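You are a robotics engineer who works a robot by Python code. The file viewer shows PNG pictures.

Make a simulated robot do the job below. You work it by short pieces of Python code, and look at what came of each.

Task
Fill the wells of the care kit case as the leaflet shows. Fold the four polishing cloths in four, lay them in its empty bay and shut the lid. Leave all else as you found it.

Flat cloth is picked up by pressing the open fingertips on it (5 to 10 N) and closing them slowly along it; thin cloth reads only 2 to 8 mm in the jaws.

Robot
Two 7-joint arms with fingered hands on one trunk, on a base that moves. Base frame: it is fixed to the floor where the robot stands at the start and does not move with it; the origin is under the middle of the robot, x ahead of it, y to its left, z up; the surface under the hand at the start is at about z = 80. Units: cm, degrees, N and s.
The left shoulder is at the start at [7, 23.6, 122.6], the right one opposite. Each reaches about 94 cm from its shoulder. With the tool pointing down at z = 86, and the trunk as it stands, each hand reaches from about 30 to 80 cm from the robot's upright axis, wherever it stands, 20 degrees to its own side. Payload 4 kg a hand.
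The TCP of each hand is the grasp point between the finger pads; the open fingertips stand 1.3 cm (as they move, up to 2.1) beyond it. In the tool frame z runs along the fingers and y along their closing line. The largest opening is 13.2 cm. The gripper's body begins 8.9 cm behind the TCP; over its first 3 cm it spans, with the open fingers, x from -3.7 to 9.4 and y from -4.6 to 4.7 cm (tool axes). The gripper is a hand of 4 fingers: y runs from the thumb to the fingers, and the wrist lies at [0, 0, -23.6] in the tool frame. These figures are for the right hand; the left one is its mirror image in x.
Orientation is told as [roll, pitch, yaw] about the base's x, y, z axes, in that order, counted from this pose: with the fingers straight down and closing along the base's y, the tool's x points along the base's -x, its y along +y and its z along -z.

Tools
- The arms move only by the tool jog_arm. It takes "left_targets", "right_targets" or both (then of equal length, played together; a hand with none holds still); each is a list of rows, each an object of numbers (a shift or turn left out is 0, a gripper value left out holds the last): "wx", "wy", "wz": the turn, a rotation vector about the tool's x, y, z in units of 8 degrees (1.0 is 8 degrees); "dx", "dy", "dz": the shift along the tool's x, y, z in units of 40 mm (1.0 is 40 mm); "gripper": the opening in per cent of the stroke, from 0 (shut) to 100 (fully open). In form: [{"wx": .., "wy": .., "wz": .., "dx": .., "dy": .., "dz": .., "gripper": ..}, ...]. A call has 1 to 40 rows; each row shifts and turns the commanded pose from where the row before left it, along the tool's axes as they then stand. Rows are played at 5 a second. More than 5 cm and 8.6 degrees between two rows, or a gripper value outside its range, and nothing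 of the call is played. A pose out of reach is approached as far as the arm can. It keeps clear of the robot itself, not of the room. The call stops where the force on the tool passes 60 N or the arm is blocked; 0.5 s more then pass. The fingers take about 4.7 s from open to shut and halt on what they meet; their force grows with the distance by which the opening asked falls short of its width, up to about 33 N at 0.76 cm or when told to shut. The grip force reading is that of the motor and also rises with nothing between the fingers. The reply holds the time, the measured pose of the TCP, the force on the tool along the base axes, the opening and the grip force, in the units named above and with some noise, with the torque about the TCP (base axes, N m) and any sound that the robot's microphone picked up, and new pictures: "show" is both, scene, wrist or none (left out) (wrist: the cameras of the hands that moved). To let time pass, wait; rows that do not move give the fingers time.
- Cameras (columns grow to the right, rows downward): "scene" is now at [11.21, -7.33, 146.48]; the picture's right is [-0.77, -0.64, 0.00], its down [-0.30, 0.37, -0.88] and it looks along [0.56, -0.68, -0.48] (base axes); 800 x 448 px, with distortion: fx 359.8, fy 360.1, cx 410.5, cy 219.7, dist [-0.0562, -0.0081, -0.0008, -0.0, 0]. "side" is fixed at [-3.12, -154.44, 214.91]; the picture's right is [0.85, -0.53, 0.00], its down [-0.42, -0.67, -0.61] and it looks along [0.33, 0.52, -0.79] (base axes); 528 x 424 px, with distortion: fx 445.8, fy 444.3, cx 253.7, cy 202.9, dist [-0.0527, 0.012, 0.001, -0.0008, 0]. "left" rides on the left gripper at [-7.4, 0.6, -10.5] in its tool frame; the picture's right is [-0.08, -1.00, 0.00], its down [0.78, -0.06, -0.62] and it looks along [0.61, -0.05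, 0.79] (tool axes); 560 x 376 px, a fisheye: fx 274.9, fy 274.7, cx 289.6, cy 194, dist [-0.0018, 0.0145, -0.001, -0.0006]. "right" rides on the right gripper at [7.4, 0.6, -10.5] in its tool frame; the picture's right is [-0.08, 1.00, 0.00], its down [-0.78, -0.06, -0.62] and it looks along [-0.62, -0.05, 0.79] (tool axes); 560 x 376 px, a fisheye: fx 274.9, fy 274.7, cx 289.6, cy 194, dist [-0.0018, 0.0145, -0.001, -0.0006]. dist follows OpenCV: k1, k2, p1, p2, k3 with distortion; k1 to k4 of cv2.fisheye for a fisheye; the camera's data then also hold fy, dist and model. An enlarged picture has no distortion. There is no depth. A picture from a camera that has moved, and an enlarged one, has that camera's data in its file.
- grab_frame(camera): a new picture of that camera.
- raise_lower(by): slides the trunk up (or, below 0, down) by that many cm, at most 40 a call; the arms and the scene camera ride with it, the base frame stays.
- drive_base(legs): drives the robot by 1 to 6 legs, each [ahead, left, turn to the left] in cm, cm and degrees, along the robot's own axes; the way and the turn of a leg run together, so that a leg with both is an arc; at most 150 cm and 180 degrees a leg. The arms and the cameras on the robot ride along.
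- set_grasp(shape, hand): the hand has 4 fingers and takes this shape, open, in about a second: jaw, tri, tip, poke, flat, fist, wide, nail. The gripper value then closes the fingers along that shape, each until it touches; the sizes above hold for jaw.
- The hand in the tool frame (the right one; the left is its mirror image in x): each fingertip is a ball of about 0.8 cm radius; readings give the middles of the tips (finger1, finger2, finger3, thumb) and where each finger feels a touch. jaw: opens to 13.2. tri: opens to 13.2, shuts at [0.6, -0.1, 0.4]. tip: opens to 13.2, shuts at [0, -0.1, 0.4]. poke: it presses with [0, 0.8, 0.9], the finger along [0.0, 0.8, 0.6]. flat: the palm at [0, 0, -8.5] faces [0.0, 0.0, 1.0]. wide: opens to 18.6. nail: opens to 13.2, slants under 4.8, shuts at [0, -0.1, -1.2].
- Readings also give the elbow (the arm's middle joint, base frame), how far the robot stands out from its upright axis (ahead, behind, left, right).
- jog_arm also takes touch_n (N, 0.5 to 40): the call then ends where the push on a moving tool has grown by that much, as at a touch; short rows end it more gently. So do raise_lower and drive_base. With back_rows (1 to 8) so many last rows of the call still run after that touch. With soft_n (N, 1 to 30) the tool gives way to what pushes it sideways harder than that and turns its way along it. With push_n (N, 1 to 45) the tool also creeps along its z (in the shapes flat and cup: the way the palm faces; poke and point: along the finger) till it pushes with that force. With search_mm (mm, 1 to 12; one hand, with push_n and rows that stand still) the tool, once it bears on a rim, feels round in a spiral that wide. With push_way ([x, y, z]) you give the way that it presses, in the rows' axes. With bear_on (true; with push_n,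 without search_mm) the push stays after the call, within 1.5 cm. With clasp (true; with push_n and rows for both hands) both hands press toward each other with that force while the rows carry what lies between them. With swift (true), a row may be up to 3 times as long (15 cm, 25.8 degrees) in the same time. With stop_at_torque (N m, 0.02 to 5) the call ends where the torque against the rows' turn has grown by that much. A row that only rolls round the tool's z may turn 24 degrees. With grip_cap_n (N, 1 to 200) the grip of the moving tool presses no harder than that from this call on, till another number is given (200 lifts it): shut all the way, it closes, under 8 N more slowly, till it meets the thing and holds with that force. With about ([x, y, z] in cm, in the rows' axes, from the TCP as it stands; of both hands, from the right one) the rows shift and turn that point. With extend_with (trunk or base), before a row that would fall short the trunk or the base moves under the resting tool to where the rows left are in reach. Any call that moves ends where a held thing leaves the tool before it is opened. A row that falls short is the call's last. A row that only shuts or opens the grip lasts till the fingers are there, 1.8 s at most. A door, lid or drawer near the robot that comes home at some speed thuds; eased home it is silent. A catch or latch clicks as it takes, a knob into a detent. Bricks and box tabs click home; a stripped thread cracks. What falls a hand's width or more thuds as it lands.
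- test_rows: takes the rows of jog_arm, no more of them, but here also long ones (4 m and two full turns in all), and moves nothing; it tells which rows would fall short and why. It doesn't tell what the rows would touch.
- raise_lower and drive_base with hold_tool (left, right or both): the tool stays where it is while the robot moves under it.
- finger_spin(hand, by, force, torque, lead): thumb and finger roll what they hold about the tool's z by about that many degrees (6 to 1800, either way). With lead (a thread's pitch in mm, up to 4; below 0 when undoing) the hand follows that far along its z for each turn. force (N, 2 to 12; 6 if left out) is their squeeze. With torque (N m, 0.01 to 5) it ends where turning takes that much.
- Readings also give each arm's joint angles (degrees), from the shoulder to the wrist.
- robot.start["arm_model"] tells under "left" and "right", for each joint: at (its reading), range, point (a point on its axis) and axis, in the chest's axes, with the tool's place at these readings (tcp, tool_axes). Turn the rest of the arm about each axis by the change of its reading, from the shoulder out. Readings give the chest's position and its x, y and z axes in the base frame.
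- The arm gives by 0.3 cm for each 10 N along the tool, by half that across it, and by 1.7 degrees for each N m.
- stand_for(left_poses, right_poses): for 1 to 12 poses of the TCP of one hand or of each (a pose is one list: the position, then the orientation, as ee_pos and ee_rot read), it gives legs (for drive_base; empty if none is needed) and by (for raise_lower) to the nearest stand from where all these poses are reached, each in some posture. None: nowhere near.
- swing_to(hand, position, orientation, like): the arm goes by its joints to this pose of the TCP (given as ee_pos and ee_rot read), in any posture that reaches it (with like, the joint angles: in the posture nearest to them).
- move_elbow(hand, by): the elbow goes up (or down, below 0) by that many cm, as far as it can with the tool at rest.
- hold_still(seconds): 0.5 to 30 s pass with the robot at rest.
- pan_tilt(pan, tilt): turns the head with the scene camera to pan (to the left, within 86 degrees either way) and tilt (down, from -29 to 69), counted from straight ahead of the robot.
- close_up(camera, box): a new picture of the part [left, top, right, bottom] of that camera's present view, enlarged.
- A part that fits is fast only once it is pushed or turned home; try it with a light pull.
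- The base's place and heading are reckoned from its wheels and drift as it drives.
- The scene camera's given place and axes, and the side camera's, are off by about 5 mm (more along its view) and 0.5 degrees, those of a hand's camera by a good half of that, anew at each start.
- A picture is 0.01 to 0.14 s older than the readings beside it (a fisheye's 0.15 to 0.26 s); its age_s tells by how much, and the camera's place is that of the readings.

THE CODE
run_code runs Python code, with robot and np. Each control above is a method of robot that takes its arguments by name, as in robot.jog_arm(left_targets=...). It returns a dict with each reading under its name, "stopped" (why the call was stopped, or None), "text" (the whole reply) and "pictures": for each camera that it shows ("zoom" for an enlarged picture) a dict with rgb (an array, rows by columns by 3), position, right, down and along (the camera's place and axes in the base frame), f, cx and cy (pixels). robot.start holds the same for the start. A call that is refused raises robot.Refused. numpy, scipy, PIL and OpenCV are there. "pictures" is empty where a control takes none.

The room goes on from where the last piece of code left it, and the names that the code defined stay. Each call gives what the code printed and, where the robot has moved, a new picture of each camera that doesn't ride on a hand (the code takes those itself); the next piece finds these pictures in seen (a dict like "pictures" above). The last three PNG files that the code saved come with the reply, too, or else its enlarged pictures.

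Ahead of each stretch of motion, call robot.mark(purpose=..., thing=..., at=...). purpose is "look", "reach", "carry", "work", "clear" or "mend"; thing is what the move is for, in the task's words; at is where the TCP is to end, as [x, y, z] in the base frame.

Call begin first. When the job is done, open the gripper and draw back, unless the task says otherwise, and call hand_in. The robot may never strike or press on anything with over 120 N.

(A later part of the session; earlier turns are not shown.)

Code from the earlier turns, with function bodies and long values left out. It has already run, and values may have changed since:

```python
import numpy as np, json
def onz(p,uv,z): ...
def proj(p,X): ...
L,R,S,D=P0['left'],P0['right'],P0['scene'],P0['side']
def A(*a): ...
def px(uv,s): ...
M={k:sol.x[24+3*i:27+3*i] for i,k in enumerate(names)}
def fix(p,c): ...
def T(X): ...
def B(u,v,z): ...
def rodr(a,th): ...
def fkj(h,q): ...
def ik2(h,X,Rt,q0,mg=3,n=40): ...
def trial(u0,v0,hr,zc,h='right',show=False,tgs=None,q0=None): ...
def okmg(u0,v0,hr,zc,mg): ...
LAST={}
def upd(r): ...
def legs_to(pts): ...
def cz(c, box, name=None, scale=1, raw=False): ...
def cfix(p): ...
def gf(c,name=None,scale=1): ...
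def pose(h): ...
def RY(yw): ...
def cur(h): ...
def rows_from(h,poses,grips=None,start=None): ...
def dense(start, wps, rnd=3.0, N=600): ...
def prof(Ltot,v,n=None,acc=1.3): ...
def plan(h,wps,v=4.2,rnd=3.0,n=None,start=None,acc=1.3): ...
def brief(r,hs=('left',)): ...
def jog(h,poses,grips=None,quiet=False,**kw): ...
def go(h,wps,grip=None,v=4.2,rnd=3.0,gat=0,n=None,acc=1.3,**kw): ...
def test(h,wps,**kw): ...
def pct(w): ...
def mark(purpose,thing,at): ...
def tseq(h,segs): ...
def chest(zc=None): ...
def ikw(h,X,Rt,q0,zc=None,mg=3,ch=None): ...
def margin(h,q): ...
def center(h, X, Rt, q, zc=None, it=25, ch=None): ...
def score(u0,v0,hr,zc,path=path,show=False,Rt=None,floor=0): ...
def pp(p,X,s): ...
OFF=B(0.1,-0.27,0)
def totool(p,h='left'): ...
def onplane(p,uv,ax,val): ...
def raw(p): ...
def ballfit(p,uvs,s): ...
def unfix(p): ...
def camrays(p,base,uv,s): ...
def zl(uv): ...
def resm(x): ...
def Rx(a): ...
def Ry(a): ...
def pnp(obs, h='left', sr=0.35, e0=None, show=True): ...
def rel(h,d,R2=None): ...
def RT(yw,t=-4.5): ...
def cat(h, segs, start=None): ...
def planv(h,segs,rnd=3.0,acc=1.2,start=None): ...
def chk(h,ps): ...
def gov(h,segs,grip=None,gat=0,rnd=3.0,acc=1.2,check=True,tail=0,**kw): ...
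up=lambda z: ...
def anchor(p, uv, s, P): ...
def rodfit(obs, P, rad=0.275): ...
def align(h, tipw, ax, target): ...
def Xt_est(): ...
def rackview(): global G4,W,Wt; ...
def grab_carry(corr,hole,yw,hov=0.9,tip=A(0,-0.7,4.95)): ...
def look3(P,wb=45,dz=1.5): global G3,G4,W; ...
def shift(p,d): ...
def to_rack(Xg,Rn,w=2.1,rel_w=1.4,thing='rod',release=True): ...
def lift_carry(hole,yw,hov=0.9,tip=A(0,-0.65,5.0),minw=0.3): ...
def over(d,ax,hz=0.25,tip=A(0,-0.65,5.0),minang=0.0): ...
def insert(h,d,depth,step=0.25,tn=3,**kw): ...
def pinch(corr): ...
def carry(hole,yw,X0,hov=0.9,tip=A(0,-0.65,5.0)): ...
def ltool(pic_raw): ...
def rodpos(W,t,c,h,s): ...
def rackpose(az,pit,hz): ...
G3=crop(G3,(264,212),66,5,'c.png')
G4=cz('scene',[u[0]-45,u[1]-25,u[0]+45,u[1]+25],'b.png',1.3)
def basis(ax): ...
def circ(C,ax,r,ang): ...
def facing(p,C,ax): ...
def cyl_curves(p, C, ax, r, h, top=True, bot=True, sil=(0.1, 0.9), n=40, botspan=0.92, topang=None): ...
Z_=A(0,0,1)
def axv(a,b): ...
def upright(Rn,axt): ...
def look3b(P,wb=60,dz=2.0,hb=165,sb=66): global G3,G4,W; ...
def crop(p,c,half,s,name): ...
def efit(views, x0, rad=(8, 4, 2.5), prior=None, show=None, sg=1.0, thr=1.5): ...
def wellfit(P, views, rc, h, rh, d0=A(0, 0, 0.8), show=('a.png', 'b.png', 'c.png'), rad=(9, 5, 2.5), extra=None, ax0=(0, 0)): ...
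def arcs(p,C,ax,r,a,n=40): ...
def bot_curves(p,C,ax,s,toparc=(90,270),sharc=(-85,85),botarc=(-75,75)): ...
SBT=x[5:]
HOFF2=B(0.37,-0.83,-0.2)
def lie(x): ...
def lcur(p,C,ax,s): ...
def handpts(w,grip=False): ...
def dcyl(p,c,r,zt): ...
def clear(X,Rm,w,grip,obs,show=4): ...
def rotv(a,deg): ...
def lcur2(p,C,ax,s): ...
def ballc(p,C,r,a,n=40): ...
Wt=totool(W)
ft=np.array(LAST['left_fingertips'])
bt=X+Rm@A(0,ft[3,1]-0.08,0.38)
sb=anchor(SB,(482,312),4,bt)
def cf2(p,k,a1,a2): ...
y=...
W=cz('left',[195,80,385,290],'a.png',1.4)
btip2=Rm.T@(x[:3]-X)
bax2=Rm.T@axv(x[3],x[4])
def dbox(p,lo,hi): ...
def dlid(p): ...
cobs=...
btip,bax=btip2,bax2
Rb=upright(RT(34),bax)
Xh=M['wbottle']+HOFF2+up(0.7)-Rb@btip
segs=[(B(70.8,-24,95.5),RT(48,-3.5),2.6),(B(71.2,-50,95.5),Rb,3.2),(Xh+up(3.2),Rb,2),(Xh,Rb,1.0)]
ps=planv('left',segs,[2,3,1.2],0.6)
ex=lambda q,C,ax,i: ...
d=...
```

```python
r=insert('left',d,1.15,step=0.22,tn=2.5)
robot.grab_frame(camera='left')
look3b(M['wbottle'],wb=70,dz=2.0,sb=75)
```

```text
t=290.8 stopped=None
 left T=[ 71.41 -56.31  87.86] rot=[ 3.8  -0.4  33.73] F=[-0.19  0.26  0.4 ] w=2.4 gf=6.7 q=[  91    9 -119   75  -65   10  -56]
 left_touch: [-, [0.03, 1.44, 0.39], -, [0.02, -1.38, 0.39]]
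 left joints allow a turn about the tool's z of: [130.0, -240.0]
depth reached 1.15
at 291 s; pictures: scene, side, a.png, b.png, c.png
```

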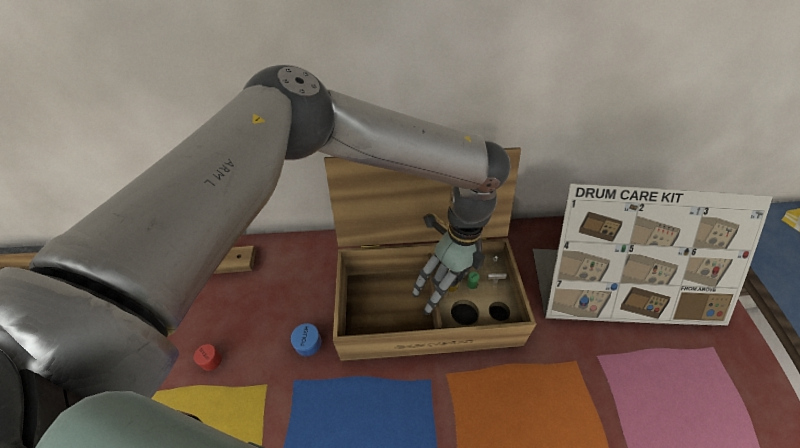

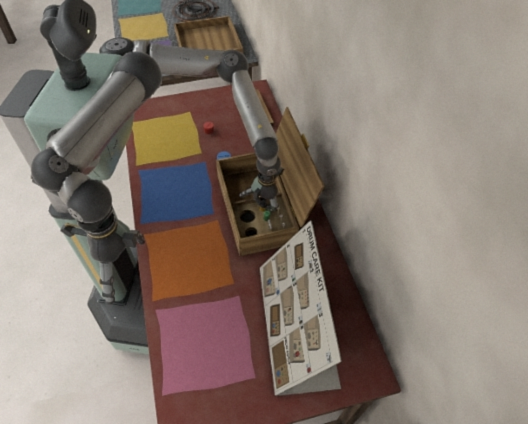

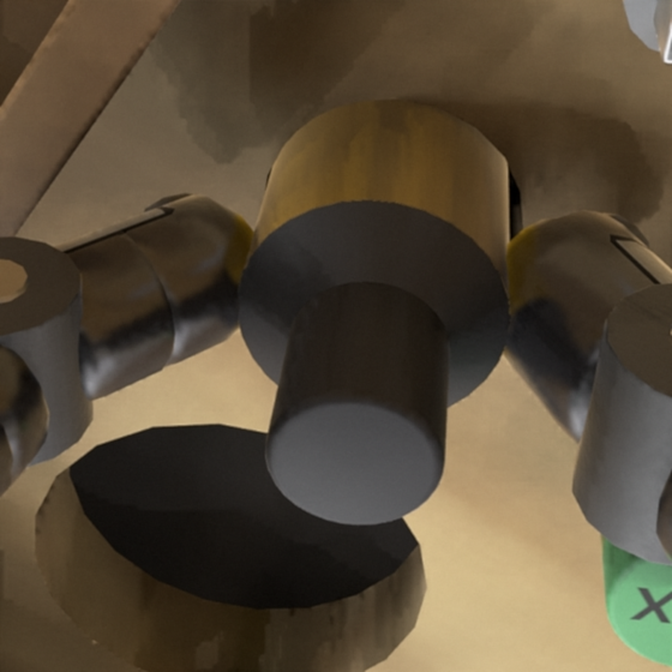

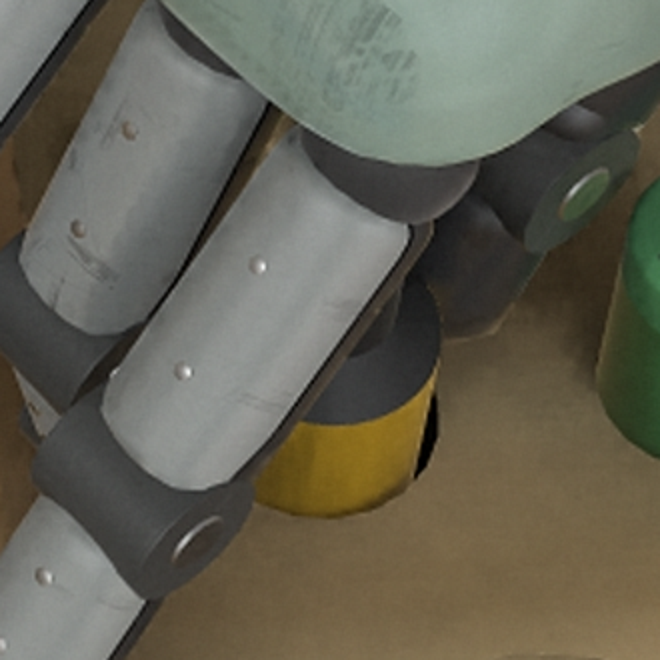

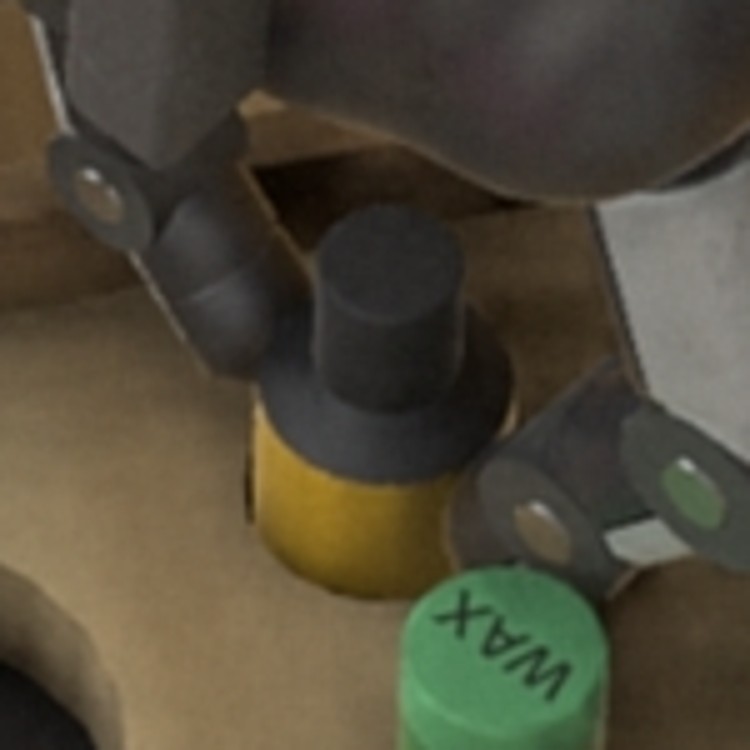

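```python
R_=RT(84.73,-3.1);X_=bt-R_@A(0,ft[3,1]-0.08,0.38)
st=shift(sb,-(y[5]*sb['right']+y[6]*sb['down']));st=dict(st);st['position']=R_.T@(st['position']-X_)
for k in('right','down','along'): st[k]=R_.T@st[k]
print('balls',pp(st,A(0,ft[1,1]-0.08,0.55),4),pp(st,A(0,ft[3,1]-0.08,0.38),4))
for nm,us,uw in(('fDIP',(42,286),(10,378)),('tDIP',(534,248),(695,430)),('tPIP',(627,104),None)):
    for hl in(0.8,1.0,1.2):
        print(nm,hl,onplane(st,px(us,4),0,hl),onplane(Wt,px(uw,1.4),0,-hl) if uw else '')
print('disc dia side px/cm',np.linalg.norm(pp(st,A(1,0,0),4)-pp(st,A(1,1,0),4)))
print('fnail',onplane(st,px((125,382),4),0,0.4),'tnail',onplane(st,px((523,364),4),0,0.4))
Wf=gf('left','a.png',1.8)
```

```text
balls [127.7 332.6] [484.2 303.6]
fDIP 0.8 [ 0.8   4.41 -1.21] [-0.8   4.38 -1.06]
fDIP 1.0 [ 1.    4.42 -1.38] [-1.    4.26 -1.33]
fDIP 1.2 [ 1.2   4.43 -1.54] [-1.2   4.14 -1.59]
tDIP 0.8 [ 0.8  -3.98 -1.41] [-0.8  -4.1  -1.23]
tDIP 1.0 [ 1.   -3.96 -1.57] [-1.   -3.97 -1.49]
tDIP 1.2 [ 1.2  -3.94 -1.73] [-1.2  -3.85 -1.76]
tPIP 0.8 [ 0.8  -5.56 -4.33] 
tPIP 1.0 [ 1.   -5.54 -4.49] 
tPIP 1.2 [ 1.2  -5.51 -4.65] 
disc dia side px/cm 58.598720122541955
fnail [0.4  3.03 1.28] tnail [ 0.4  -3.83  1.41]
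at 291 s; pictures: a.png
```

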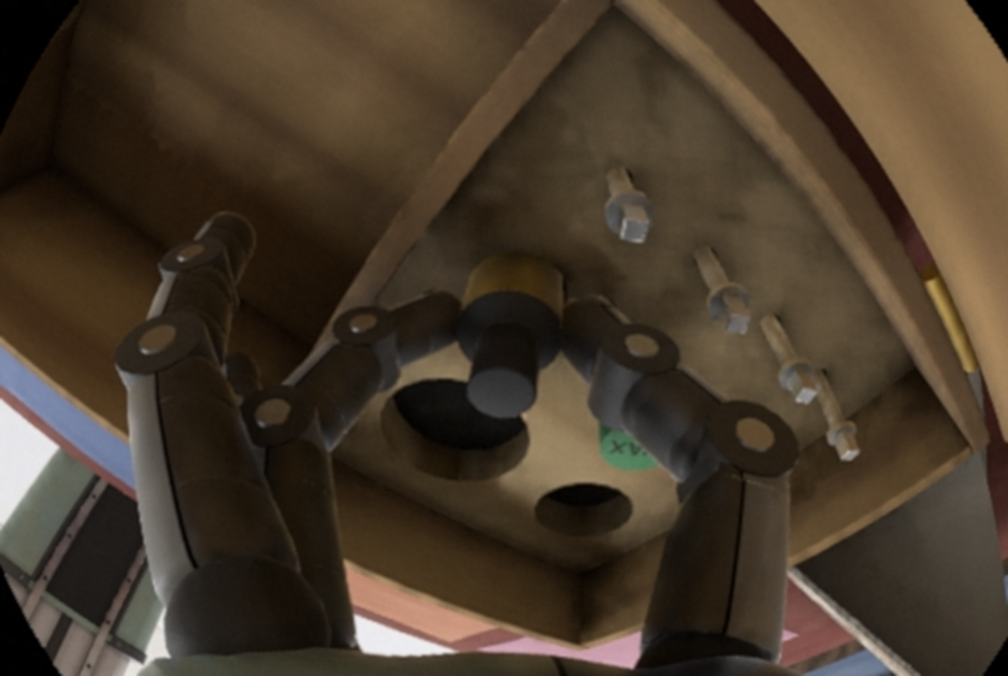

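```python
Wft=totool(Wf)
for nm,uv,xx in(('fDIP',(363,323),-0.85),('fPIP',(272,412),-0.95),('tDIP',(642,345),-1.0),('tPIP',(754,433),-1.1),('sDIP',(190,256),-3.15),('sPIP',(157,340),-3.25)):
    print(nm,onplane(Wft,px(uv,1.8),0,xx))
print(LAST['left_fingertips'])
for nm,uv,xx in(('fPIP r',((245,410),(303,415)),-0.95),('tPIP r',((709,430),(797,442)),-1.1)): print(nm,np.linalg.norm(onplane(Wft,px(uv[0],1.8),0,xx)-onplane(Wft,px(uv[1],1.8),0,xx))/2)
```

```text
fDIP [-0.85  3.54 -1.02]
fPIP [-0.95  4.63 -4.24]
tDIP [-1.   -3.07 -1.39]
tPIP [-1.1  -4.95 -4.22]
sDIP [-3.15  7.17 -2.02]
sPIP [-3.25  5.94 -5.06]
[[-2.31, 7.78, 0.34], [0.09, 2.0, 0.49], [2.29, 8.6, 0.03], [-0.02, -2.14, 0.4]]
fPIP r 0.6437033855371981
tPIP r 1.0141114906641877
at 291 s; pictures: none, as the robot has not moved
```

```python
def handarr(w,sp=(0,0.5,1),shape='tip',side=None):
    P=[];Rr=[];N=[]
    def add(p,r,n): P.append(p);Rr.append(r);N.append(n)
    def cyl(c,hl,r,n):
        for s in(-1,1):
            for a in np.linspace(0,2*np.pi,10,endpoint=False): add(A(c[0]+s*hl,c[1]+r*np.cos(a),c[2]+r*np.sin(a)),0.0,n)
        add(A(*c),min(r,hl),n)
    def link(a,b,r,n,k=4):
        for f in np.linspace(0,1,k+2)[1:-1]: add(a+(b-a)*f,r,n)
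    def finger(x,t,dp,pp_,n):
        t,dp,pp_=A(x,*t),A(x,*dp),A(x,*pp_);add(t,0.78,n+'tip');cyl(dp,0.85,0.74,n+'DIP');cyl(pp_,0.95,0.82,n+'PIP');link(t,dp,0.76,n+'l1',2);link(dp,pp_,0.82,n+'l2');link(pp_,A(x,3.0,-8.9),0.92,n+'l3')
    def fin(x,yt,n): e=yt-2.0;finger(x,(yt,0.5),(3.54+0.93*e,-1.02-0.2*e),(4.63+0.55*e,-4.24-0.2*e),n);add(A(x,yt+0.15,1.25),0.15,n+'nail')
    e=(w-2.4)/2;fin(0,2.0+e,'f')
    t,dp,pp_=A(0,-2.14-e,0.4),A(0,-3.07-0.83*e,-1.39-0.15*e),A(0,-4.95-0.54*e,-4.22-0.3*e)
    add(t,0.9,'ttip');add(t+A(0,-0.6,0.9),0.15,'tnail');cyl(dp,1.0,0.92,'tDIP');cyl(pp_,1.1,1.03,'tPIP');link(t,dp,0.9,'tl1',2);link(dp,pp_,0.95,'tl2');link(pp_,A(0,-3.2,-9.5),1.1,'tl3')
    for x in(-2.3,2.3):
        if shape=='jaw' or (shape=='tri' and x<0):
            for yt in ((side,2.0+e) if side is not None else (2.0+e,)): fin(x,yt,'side')
        else:
            for f in sp: finger(x,(10.3-2.5*f,-1.2+1.55*f),(9.1-1.93*f,-3.1+1.08*f),(6.9-0.96*f,-5.7+0.64*f),'s')
    for y_ in(-1.8,3):
        for z in(-9.4,-13): add(A(-9.8,y_,z),0.1,'cam')
    for z in(-12,-18,-24): add(A(0,0,z),4.4,'wrist')
    return np.array(P),np.array(Rr),N
RTB=np.c_[B(1,0,0),B(0,1,0),B(0,0,1)]
def vbox(t,lo,hi): q=np.maximum(A(*lo)-t,t-A(*hi));return np.linalg.norm(np.maximum(q,0),axis=1)+np.minimum(0,q.max(1))
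def vcyl(t,c,r,zt): c=T(c);q=np.c_[np.hypot(t[:,0]-c[0],t[:,1]-c[1])-r,t[:,2]-zt];return np.linalg.norm(np.maximum(q,0),axis=1)+np.minimum(0,q.max(1))
def vlid(t):
    a=A(80.2,90.8);e=A(5.6,19.9)/20.67;w=t[:,[0,2]]-a;s=np.clip(w@e,0,20.7);return np.hypot(np.linalg.norm(w-s[:,None]*e,axis=1),np.maximum(0,np.maximum(t[:,1]+31.5,-69.3-t[:,1])))-0.3
VO={'plate':lambda t:vbox(t,(59,-69,80),(79,-52,86.33)),'div':lambda t:vbox(t,(59,-52,80),(79,-51.2,88)),'front':lambda t:vbox(t,(58.8,-69.3,80),(59.6,-31.5,90.5)),'back':lambda t:vbox(t,(78.9,-69.3,80),(79.65,-31.5,90.5)),'right':lambda t:vbox(t,(58.8,-69.3,80),(79.65,-68.5,90.5)),'left':lambda t:vbox(t,(58.8,-32.3,80),(79.65,-31.5,90.5)),'lid':vlid,
 'wax':lambda t:vcyl(t,M['wwax'],1.15,89.45),'key':lambda t:vbox(t,(70.4,-67,86),(71.3,-63,89.4)),'bottle':lambda t:np.minimum(vcyl(t,M['wbottle'],1.45,88),vcyl(t,M['wbottle'],0.85,89.8)),'rods':lambda t:vbox(t,(75,-66,86),(76.3,-54.6,89.6))}
def vclear(X,Rm,H,obs,n=3):
    t=(X+H[0]@Rm.T)@RTB;o=[]
    for k,f in obs.items(): d_=f(t)-H[1];i=d_.argmin();o.append((round(float(d_[i]),2),H[2][i],k))
    return sorted(o)[:n]
def Rlean(yw,ln,ro): return RY(yw)@Ry(ln)@Rx(ro)
print(T(-Rlean(0,20,0)[:,2]),'lean + goes toward camera side?' )
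def search(well,w,hp,obs,shape,side=None,mg=0.2,yws=range(-40,200,5),lns=(-30,-20,-10,0,10,20,30,40),ros=(-8,-2,4)):
    Hs=[handarr(w,shape=shape,side=side),handarr(w+1.0,sp=(0,),shape=shape)];H=(np.vstack([h[0] for h in Hs]),np.concatenate([h[1] for h in Hs]),Hs[0][2]+Hs[1][2]);res=[]
    for yw in yws:
        for ln in lns:
            for ro in ros:
                R_=Rlean(yw,ln,ro);hp_=hp-abs((R_@A(0,1,0))[2]+0.02*0)*(w/2+0.8)*0-max(0,abs(ro+2))*np.pi/180*(w/2+0.8);best=None
                for dp in np.arange(-0.6,1.81,0.2):
                    c_=vclear(well+up(hp_-dp)-R_@A(0,-0.07,0.45),R_,H,obs,1)[0]
                    if c_[0]<mg: break
                    best=dp
                if best is not None: res.append((round(best,1),yw,ln,ro,c_))
    return sorted(res,key=lambda t:(-t[0],abs(t[2])))
res=search(M['wred'],3.8,2.95,VO,'tip');print(*res[:14],sep='\n');print([t for t in res if t[2]==0][:6])
```

```text
[ 0.34 -0.    0.94] lean + goes toward camera side?
(np.float64(0.4), 120, -10, -8, (0.02, 'fDIP', 'front'))
(np.float64(0.2), 125, 0, -8, (0.1, 'fDIP', 'front'))
(np.float64(0.2), 130, 0, -8, (0.13, 'fDIP', 'right'))
(np.float64(0.2), 135, 10, -8, (0.19, 'fDIP', 'front'))
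(np.float64(0.2), 140, 20, -8, (0.12, 'fDIP', 'front'))
(np.float64(0.2), -35, -30, -2, (0.02, 'tDIP', 'right'))
(np.float64(0.0), 120, 0, -8, (0.08, 'fDIP', 'front'))
(np.float64(0.0), 130, 0, -2, (0.04, 'fDIP', 'right'))
(np.float64(0.0), 125, -10, -8, (0.17, 'fDIP', 'right'))
(np.float64(0.0), 130, 10, -8, (0.12, 'fDIP', 'front'))
(np.float64(0.0), 140, 10, -8, (0.11, 'fDIP', 'right'))
(np.float64(0.0), 120, -20, -8, (0.18, 'fDIP', 'right'))
(np.float64(0.0), 120, -20, -2, (0.09, 'fDIP', 'right'))
(np.float64(0.0), 145, 20, -8, (0.17, 'fDIP', 'right'))
[(np.float64(0.2), 125, 0, -8, (0.1, 'fDIP', 'front')), (np.float64(0.2), 130, 0, -8, (0.13, 'fDIP', 'right')), (np.float64(0.0), 120, 0, -8, (0.08, 'fDIP', 'front')), (np.float64(0.0), 130, 0, -2, (0.04, 'fDIP', 'right')), (np.float64(-0.2), 125, 0, -2, (0.12, 'fDIP', 'front')), (np.float64(-0.2), 135, 0, -8, (0.19, 'fDIP', 'right'))]
at 291 s; pictures: none, as the robot has not moved
```

```python
res=search(M['wred'],3.8,2.9,VO,'jaw',side=1.5,mg=0.1,yws=range(-90,200,5),lns=(-20,-10,0,10,20),ros=(-5,-2,1));print(*res[:8],sep='\n');print([t for t in res if t[2]==0 and t[3]==-2][:6])
VO2=dict(VO);VO2['grease']=lambda t:vcyl(t,M['wred'],2.15,88.0)
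for sh,sd in(('jaw',2.5),('tip',None)):
    res=search(M['wblue'],5.15,2.7,VO2,sh,side=sd,mg=0.1,yws=range(-90,200,5),lns=(-10,0,10),ros=(-5,-2,1));print(sh,*res[:6],sep='\n');print([t for t in res if t[2]==0 and t[3]==-2][:8])
```

```text
(np.float64(1.2), -45, -10, 1, (-0.04, 'sidenail', 'plate'))
(np.float64(0.8), -40, -20, 1, (0.01, 'sidenail', 'plate'))
(np.float64(0.6), -55, 0, 1, (0.06, 'tDIP', 'front'))
(np.float64(0.6), -50, 0, 1, (0.09, 'sideDIP', 'key'))
(np.float64(0.6), -60, 10, -2, (-0.08, 'sideDIP', 'key'))
(np.float64(0.4), -55, 0, -2, (-0.02, 'tDIP', 'front'))
(np.float64(0.4), -50, 0, -2, (0.04, 'tDIP', 'right'))
(np.float64(0.2), -70, 10, 1, (-0.04, 'tDIP', 'front'))
[(np.float64(0.4), -55, 0, -2, (-0.02, 'tDIP', 'front')), (np.float64(0.4), -50, 0, -2, (0.04, 'tDIP', 'right')), (np.float64(-0.2), -70, 0, -2, (0.04, 'tDIP', 'front')), (np.float64(-0.2), -65, 0, -2, (0.04, 'tDIP', 'front')), (np.float64(-0.2), -60, 0, -2, (0.04, 'tDIP', 'front')), (np.float64(-0.2), -45, 0, -2, (0.04, 'tDIP', 'right'))]
jaw
(np.float64(1.2), 0, 0, 1, (-0.03, 'fl1', 'div'))
(np.float64(1.2), 5, 0, -2, (0.08, 'tl1', 'grease'))
(np.float64(1.2), 165, 0, -2, (-0.02, 'sidel1', 'grease'))
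(np.float64(1.2), 170, 0, -2, (0.02, 'fl1', 'grease'))
(np.float64(1.2), 180, 0, -2, (-0.02, 'fl1', 'grease'))
(np.float64(1.2), 185, 0, -2, (0.08, 'fl1', 'grease'))
[(np.float64(1.2), 5, 0, -2, (0.08, 'tl1', 'grease')), (np.float64(1.2), 165, 0, -2, (-0.02, 'sidel1', 'grease')), (np.float64(1.2), 170, 0, -2, (0.02, 'fl1', 'grease')), (np.float64(1.2), 180, 0, -2, (-0.02, 'fl1', 'grease')), (np.float64(1.2), 185, 0, -2, (0.08, 'fl1', 'grease')), (np.float64(1.0), -15, 0, -2, (0.0, 'sidel1', 'div')), (np.float64(1.0), -10, 0, -2, (0.08, 'sidel1', 'div')), (np.float64(1.0), -5, 0, -2, (0.04, 'tl1', 'grease'))]
tip
(np.float64(1.4), 10, 0, -2, (-0.06, 'tnail', 'plate'))
(np.float64(1.4), -45, -10, -2, (-0.04, 'tnail', 'plate'))
(np.float64(1.4), -15, -10, -2, (-0.04, 'tnail', 'plate'))
(np.float64(1.4), 5, 10, -2, (-0.04, 'tnail', 'plate'))
(np.float64(1.4), 10, 10, -2, (-0.04, 'tnail', 'plate'))
(np.float64(1.2), -15, 0, -2, (0.07, 'stip', 'div'))
[(np.float64(1.4), 10, 0, -2, (-0.06, 'tnail', 'plate')), (np.float64(1.2), -15, 0, -2, (0.07, 'stip', 'div')), (np.float64(1.2), 5, 0, -2, (0.08, 'tl1', 'grease')), (np.float64(1.0), -40, 0, -2, (0.05, 'stip', 'div')), (np.float64(1.0), -10, 0, -2, (0.09, 'tl1', 'grease')), (np.float64(1.0), -5, 0, -2, (0.04, 'tl1', 'grease')), (np.float64(1.0), 0, 0, -2, (0.06, 'tl1', 'grease')), (np.float64(0.8), -45, 0, -2, (0.07, 'stip', 'bottle'))]
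at 291 s; pictures: none, as the robot has not moved
```

```python
X0,R0_=cur('left')
mark('clear','bottle',X0+up(6))
jog('left',[(X0,R0_)],[pct(3.4)],quiet=True)
r=gov('left',[(X0+up(3.5),R0_,1.5),(X0+B(-1,2.5,6.5),RT(33,-2),2.5)],rnd=1.5,check=False)
r=upd(robot.set_grasp(shape='jaw',hand='left'));brief(r)
u=proj(gf('scene'),M['wbottle']+OFF+up(2));Z=cz('scene',[u[0]-45,u[1]-25,u[0]+45,u[1]+25],'a.png',1.2)
u=proj(fix(D,'side'),M['wbottle']+up(2));SB=cz('side',[u[0]-40,u[1]-32,u[0]+40,u[1]+32],None);SB=crop(SB,(264,212),110,3,'c.png')
Rn=RT(15,-1);GOFF=B(0.4,-0.6,-0.25);Xg=M['grease']+GOFF-up(0.55)-Rn@A(0,-0.1,0.45)
X0,R0_=cur('left')
segs=[(B(67,-30,95),RT(25,-1),4.4),(Xg+B(0.5,-3,6),Rn,4.4),(Xg+up(3),Rn,3),(Xg+up(1.2),Rn,1.5)]
ps=planv('left',segs,[4,3,1],1.2);print(len(ps),chk('left',ps))
q=A(*LAST['left_joint angles'])
for p in ps: q,e=ikw('left',p[0],p[1],q)
print(q.round(),e)
Rw=RT(-51,0);Xw=M['wred']+HOFF2+up(3)
tseq('left',[[(Xg+up(8),Rn),(Xg,Rn),(Xg+up(12),Rn),(B(64,-35,96),RT(-20,0)),(Xw+up(8),Rw),(Xw,Rw)]])
```

```text
t=294.0 stopped=None
 left T=[ 70.37 -53.84  94.35] rot=[ 2.    0.   32.63] F=[0.  0.  0.5] w=3.3 gf=0.0 q=[  98   17 -115   90  -69    9  -53]
 left joints allow a turn about the tool's z of: [130.0, -230.0]
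t=294.9 stopped=None
 left T=[ 70.36 -53.8   94.33] rot=[ 2.1   0.   32.73] F=[-0.06  0.19  0.5 ] w=13.15 gf=0.1 q=[  98   17 -115   90  -69    9  -53]
17 True
[ 108.  102. -139.  117.  -64.  -18. -130.] 0.02309609808810759
every row is in reach
at 295 s; pictures: scene, side, a.png, c.png
```

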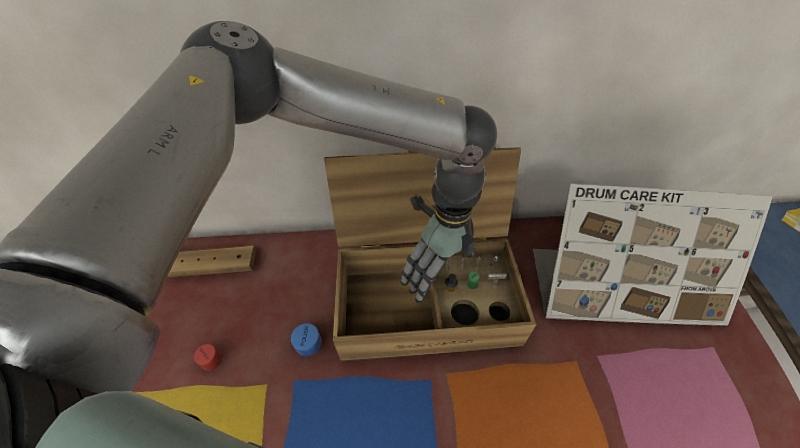

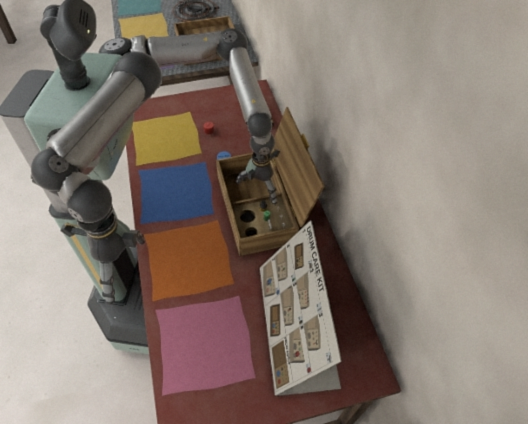

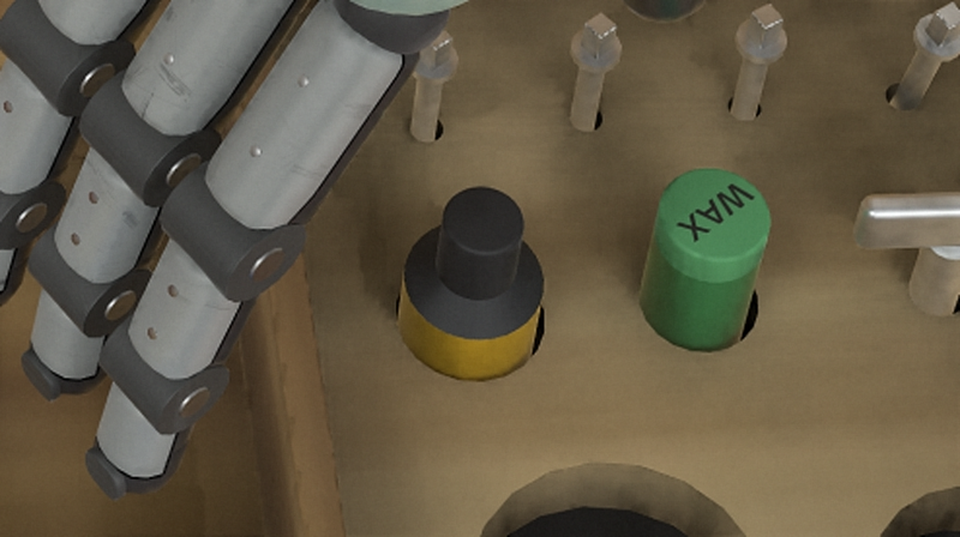

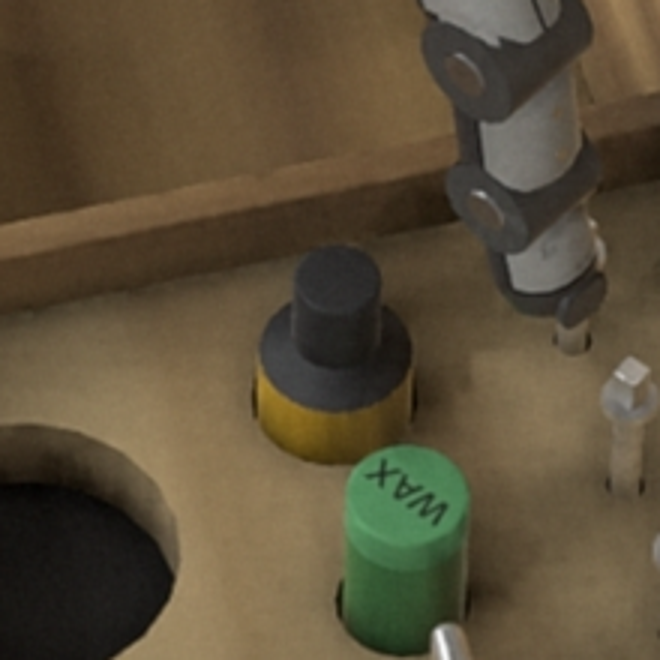

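```python
mark('reach','grease tin',Xg)
r=gov('left',segs,rnd=[4,3,1],grip=pct(6.2),gat=0,tail=2,check=False)
W=cz('left',[175,70,405,300],'a.png',1.4);Wt=totool(W);X,Rm=pose('left');print(LAST['left_fingertips'])
Pb=M['grease']-up(0.5)
u=proj(gf('scene'),Pb+OFF);GB=cz('scene',[u[0]-45,u[1]-25,u[0]+45,u[1]+25],None);GB=crop(GB,(400,224),200,2,'b.png')
u=proj(fix(D,'side'),Pb);SB=cz('side',[u[0]-40,u[1]-32,u[0]+40,u[1]+32],None);SB=crop(SB,(264,212),82,4,'c.png')
```

```text
t=299.5 stopped=None
 left T=[60.76 -5.27 84.87] rot=[ 1.    0.   14.73] F=[-0.1  -0.03  0.4 ] w=6.24 gf=0.0 q=[  88   99 -124  118  -58  -16 -129]
 left joints allow a turn about the tool's z of: [40.0, -300.0]
[[-2.28, 3.85, 0.5], [0.01, 3.88, 0.52], [2.34, 3.9, 0.43], [-0.01, -4.09, 0.37]]
at 300 s; pictures: scene, side, a.png, b.png, c.png
```

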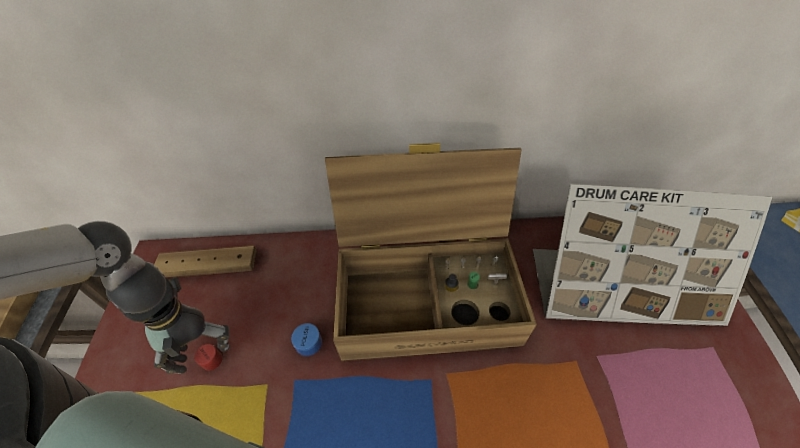

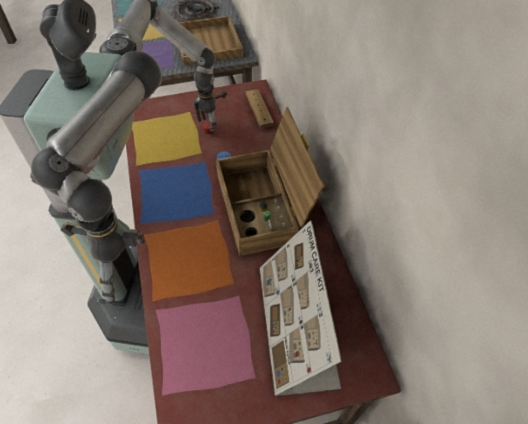

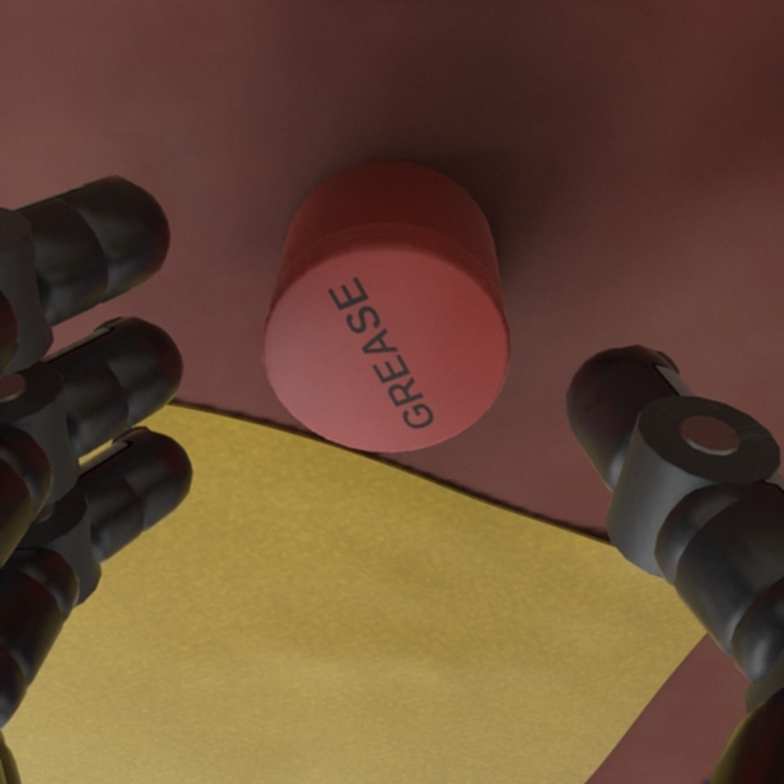

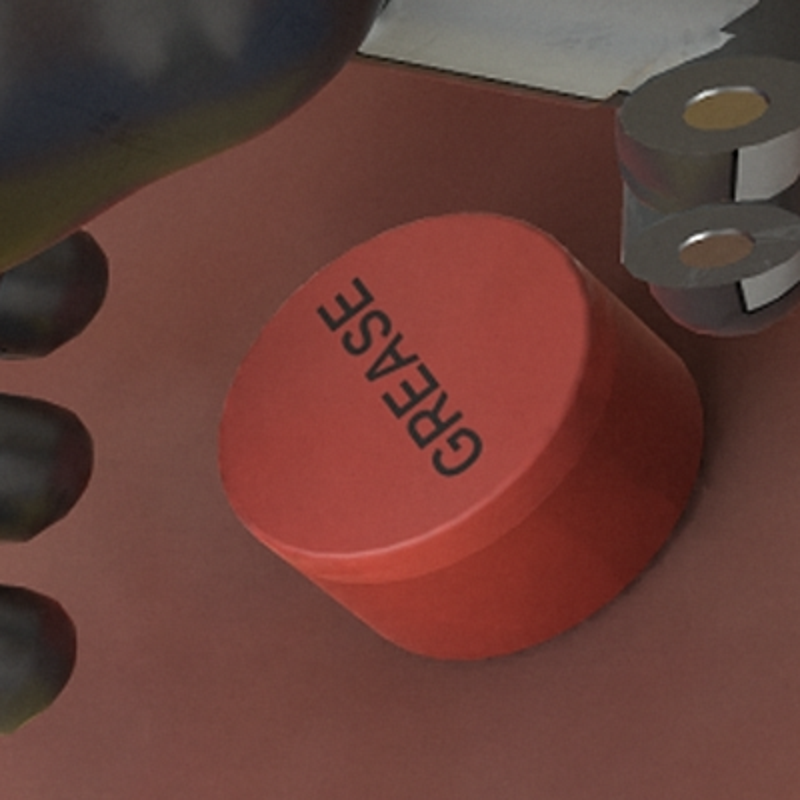

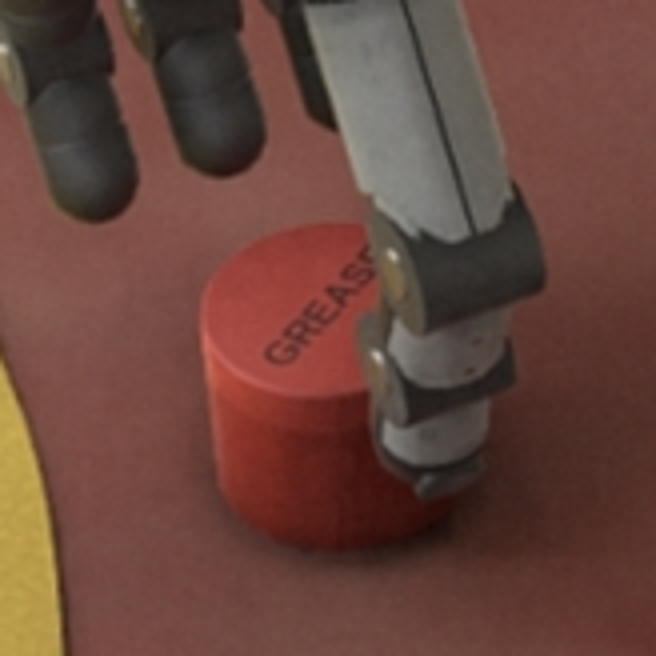

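```python
ft=np.array(LAST['left_fingertips']);fy=ft[:3,1].mean()-0.08
b2=X+Rm@A(0,fy,0.5);b3=X+Rm@A(2.3,fy,0.5);b1=X+Rm@A(-2.3,fy,0.5);bt=X+Rm@A(0,ft[3,1]-0.08,0.38)
gb=anchor(GB,(30,458),2,b2);sb=anchor(SB,(93,177),4,b3)
def tin(p,C,s,bot=(-75,75),top=(95,265),sides=(0,1),ax=Z_):
    ss=cyl_curves(p,C,ax,s[0],s[1],top=False,bot=False);return [arcs(p,C,ax,s[0],bot),arcs(p,C+ax*s[1],ax,s[0],top,60)]+[ss[k] for k in sides]
shf=lambda p,y,k:y[k]*p['right']+y[k+1]*p['down']
C0=onz(W,px((387,347),1.4),83.8)-up(3.4)
y=efit([(W,lambda y:tin(W,y[:3],y[3:5]),1),(gb,lambda y:tin(gb,y[:3]+shf(gb,y,5),y[3:5])+[ballc(gb,b+shf(gb,y,5),0.77,(-60,70)) for b in(b2,b3)],1),(sb,lambda y:tin(sb,y[:3]+shf(sb,y,7),y[3:5],bot=(-75,30),top=(180,280),sides=(0,))+[ballc(sb,b+shf(sb,y,7),0.77,(0,170)) for b in(b2,b3)],1)],[*C0,2.08,3.4,0,0,0,0],rad=(20,12,6,3),show=['a.png','b.png','c.png'],prior=lambda y:y[5:]/0.5)
SG=y[3:5];print(T(y[:3]),y[3:],Rm.T@(y[:3]+up(SG[1])-X))
```

```text
n [(138, 140), (214, 220), (192, 200)] med 0.42
[60.88 -5.45 80.25] [ 2.11  3.38 -0.22  0.17 -0.04 -0.03] [-0.07 -0.22  1.23]
at 300 s; pictures: a.png, b.png, c.png
```

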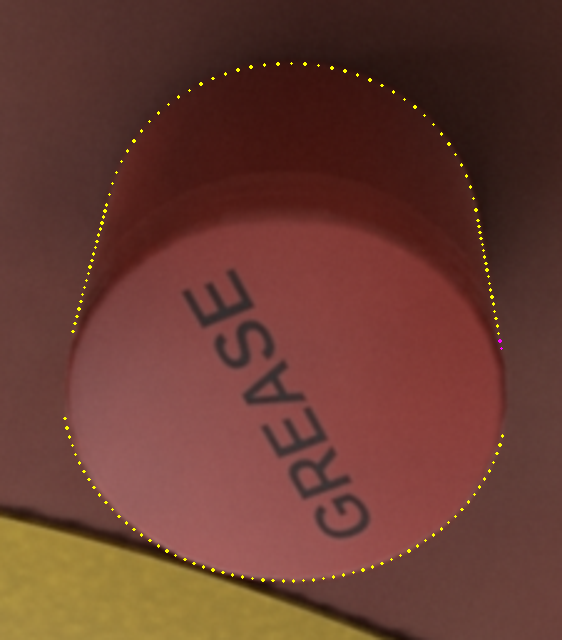

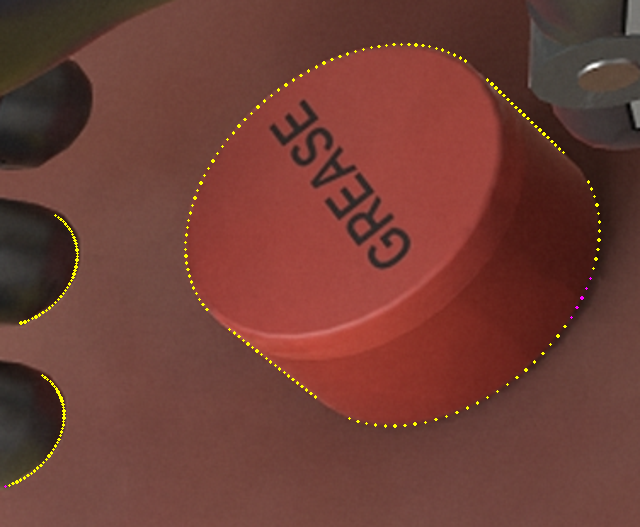

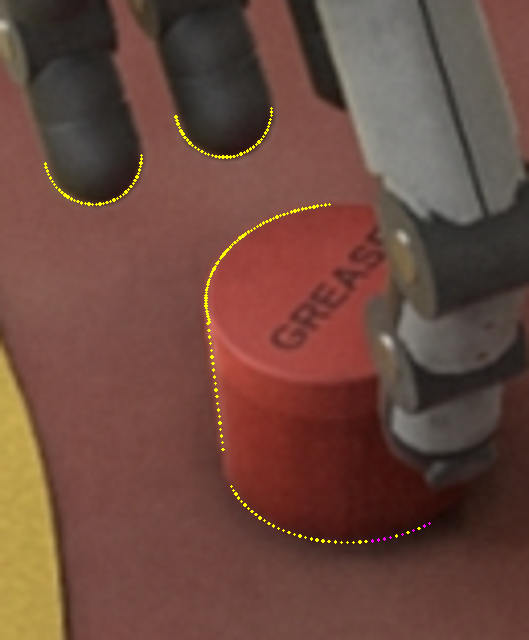

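```python
p0=rel('left',(-0.07,-0.1,0.7));p1=rel('left',(-0.07,-0.1,1.38))
r=jog('left',[p0,p1,p1,p1,p1,p1],[None,None,None,0,0,0],grip_cap_n=8)
W=cz('left',[175,70,405,300],'a.png',1.4);X,Rm=pose('left')
x=efit([(W,lambda x:tin(W,x[:3],SG,bot=(-55,75),top=(130,250),sides=(1,),ax=axv(x[3],x[4])),1)],[*y[:3],0,0],rad=(12,6,2.5),prior=lambda z:A((z[2]-y[2])/0.05),show=['b.png'])
gtip=Rm.T@(x[:3]-X);gax=Rm.T@axv(x[3],x[4]);print(T(x[:3]),np.degrees(T(A(x[3],x[4],0))),gtip,np.degrees(gax),LAST['left_fingertips'])
```

```text
t=303.0 stopped=None
 left T=[60.87 -5.29 83.44] rot=[ 1.    0.   14.73] F=[0.03 0.22 0.6 ] w=2.91 gf=5.7 q=[  87   97 -125  116  -55  -16 -129]
 left_touch: [[-1.78, 0.9, 0.66], [-0.03, 1.98, 0.56], [1.88, 1.09, 0.53], [0.08, -2.21, 0.49]]
 left joints allow a turn about the tool's z of: [40.0, -300.0]
n [(106, 120)] med 0.21
[60.84 -5.47 80.25] [-0.49  0.69  0.  ] [ 0.07 -0.22  3.19] [  0.3    1.79 -57.27] [[-2.28, 1.29, 0.6], [0.02, 2.64, 0.44], [2.33, 1.5, 0.46], [0.0, -2.99, 0.31]]
at 303 s; pictures: scene, side, a.png, b.png
```

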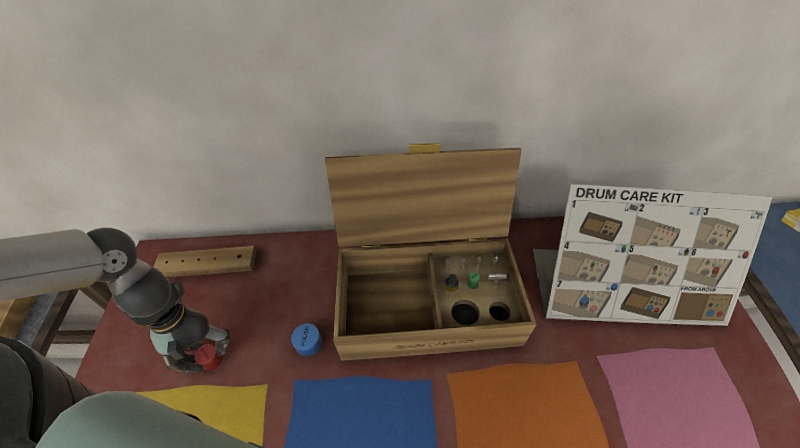

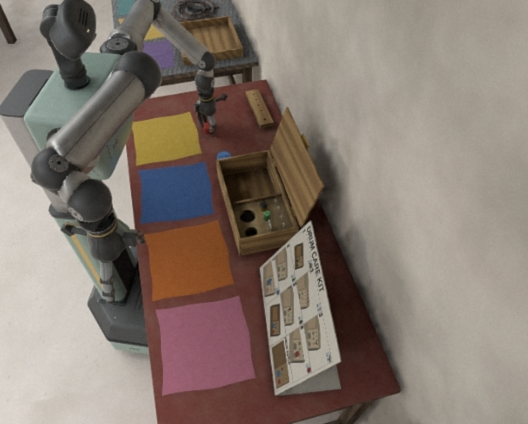

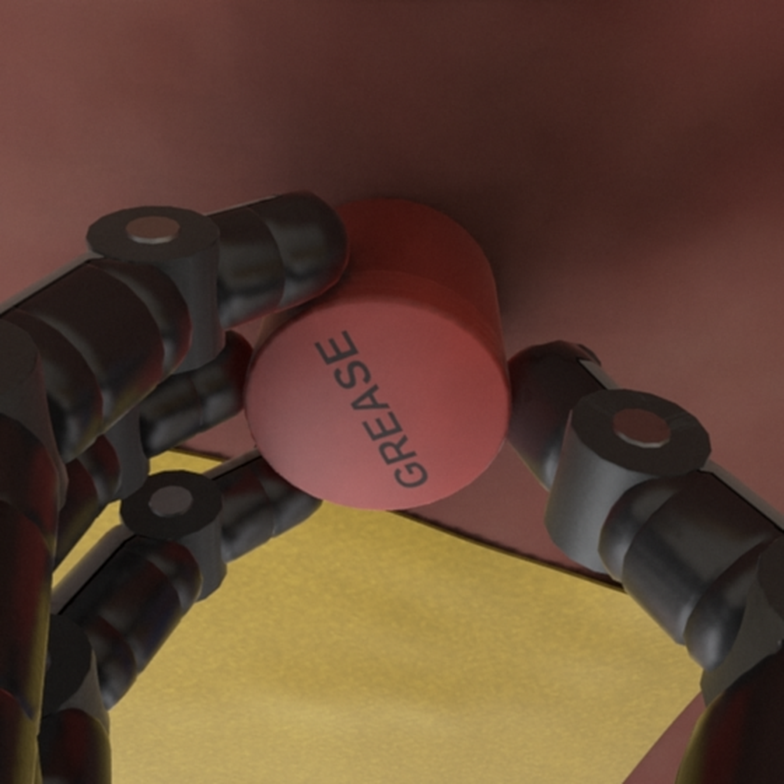

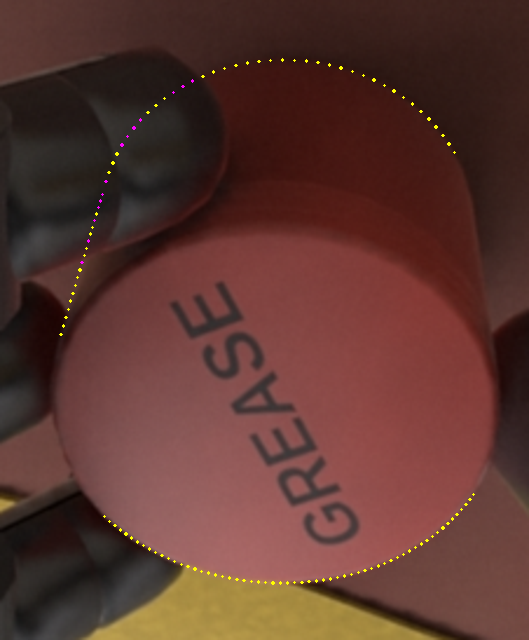

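```python
Hs=[handarr(4.0,shape='jaw',side=1.3),handarr(4.6,shape='jaw')];HG=(np.vstack([h[0] for h in Hs]),np.concatenate([h[1] for h in Hs]),Hs[0][2]+Hs[1][2])
for yw in(-58,-55,-52,-49,-46):
    R_=upright(RT(yw,-1.5),gax)
    print(yw,[(dp,vclear(M['wred']-up(dp)-R_@(gtip+A(0,0.08,0)),R_,HG,VO,2)) for dp in(0.3,0.7)])
```

```text
-58 [(0.3, [(0.12, 'tDIP', 'front'), (0.49, 'tDIP', 'right')]), (0.7, [(-0.01, 'tDIP', 'front'), (0.37, 'sideDIP', 'key')])]
-55 [(0.3, [(0.15, 'tDIP', 'front'), (0.31, 'tDIP', 'right')]), (0.7, [(0.09, 'tDIP', 'front'), (0.29, 'tDIP', 'right')])]
-52 [(0.3, [(0.17, 'tDIP', 'right'), (0.24, 'tDIP', 'front')]), (0.7, [(0.12, 'tDIP', 'right'), (0.2, 'tDIP', 'front')])]
-49 [(0.3, [(0.09, 'tDIP', 'right'), (0.35, 'tDIP', 'front')]), (0.7, [(-0.04, 'tDIP', 'right'), (0.33, 'tDIP', 'front')])]
-46 [(0.3, [(-0.06, 'tDIP', 'right'), (0.49, 'tDIP', 'front')]), (0.7, [(-0.19, 'tDIP', 'right'), (0.42, 'sideDIP', 'key')])]
at 303 s; pictures: none, as the robot has not moved
```

```python
HOFF3=B(0.5,-0.75,-0.2)
X0,Rc0=cur('left');Rb=upright(RT(-53,-1.5),gax);Xh=M['wred']+HOFF3+up(0.9)-Rb@gtip
mark('carry','grease tin',Xh-up(1.6))
segs=[(X0+up(4),Rc0,1.8),(B(63,-23,95.5),RT(-5,-1.5),3.4),(B(64.5,-45,96.5),RT(-35,-1.5),3.4),(B(65,-61,96.5),Rb,3.4),(Xh+up(3.5),Rb,2),(Xh,Rb,1.0)]
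ps=planv('left',segs,[2,4,4,2,1.2],0.7);print(len(ps),min(vclear(p[0]-HOFF3,p[1],HG,VO,1)[0] for p in ps),min(min(f(((p[0]-HOFF3+p[1]@gtip)+circ(0*Z_,Z_,2.1,np.linspace(0,6.28,16)))@RTB).min() for k,f in VO.items() if k!='plate') for p in ps))
r=gov('left',segs,rnd=[2,4,4,2,1.2],acc=0.7,tail=2)
look3b(M['wred'],wb=85,dz=1.8,hb=200,sb=90)
```

```text
29 (0.78, 'tDIP', 'right') 1.9233963818653592
t=310.1 stopped=None
 left T=[ 64.53 -65.17  90.1 ] rot=[  1.9    0.1  -53.17] F=[0.  0.  0.2] w=2.94 gf=7.1 q=[  93   -3 -117   76  -66    8 -130]
 left_touch: [[-1.8, 0.87, 0.55], [-0.04, 2.07, 0.56], [1.8, 1.17, 0.5], [-0.06, -2.25, 0.43]]
 left joints allow a turn about the tool's z of: [60.0, -310.0]
at 310 s; pictures: scene, side, a.png, b.png, c.png
```

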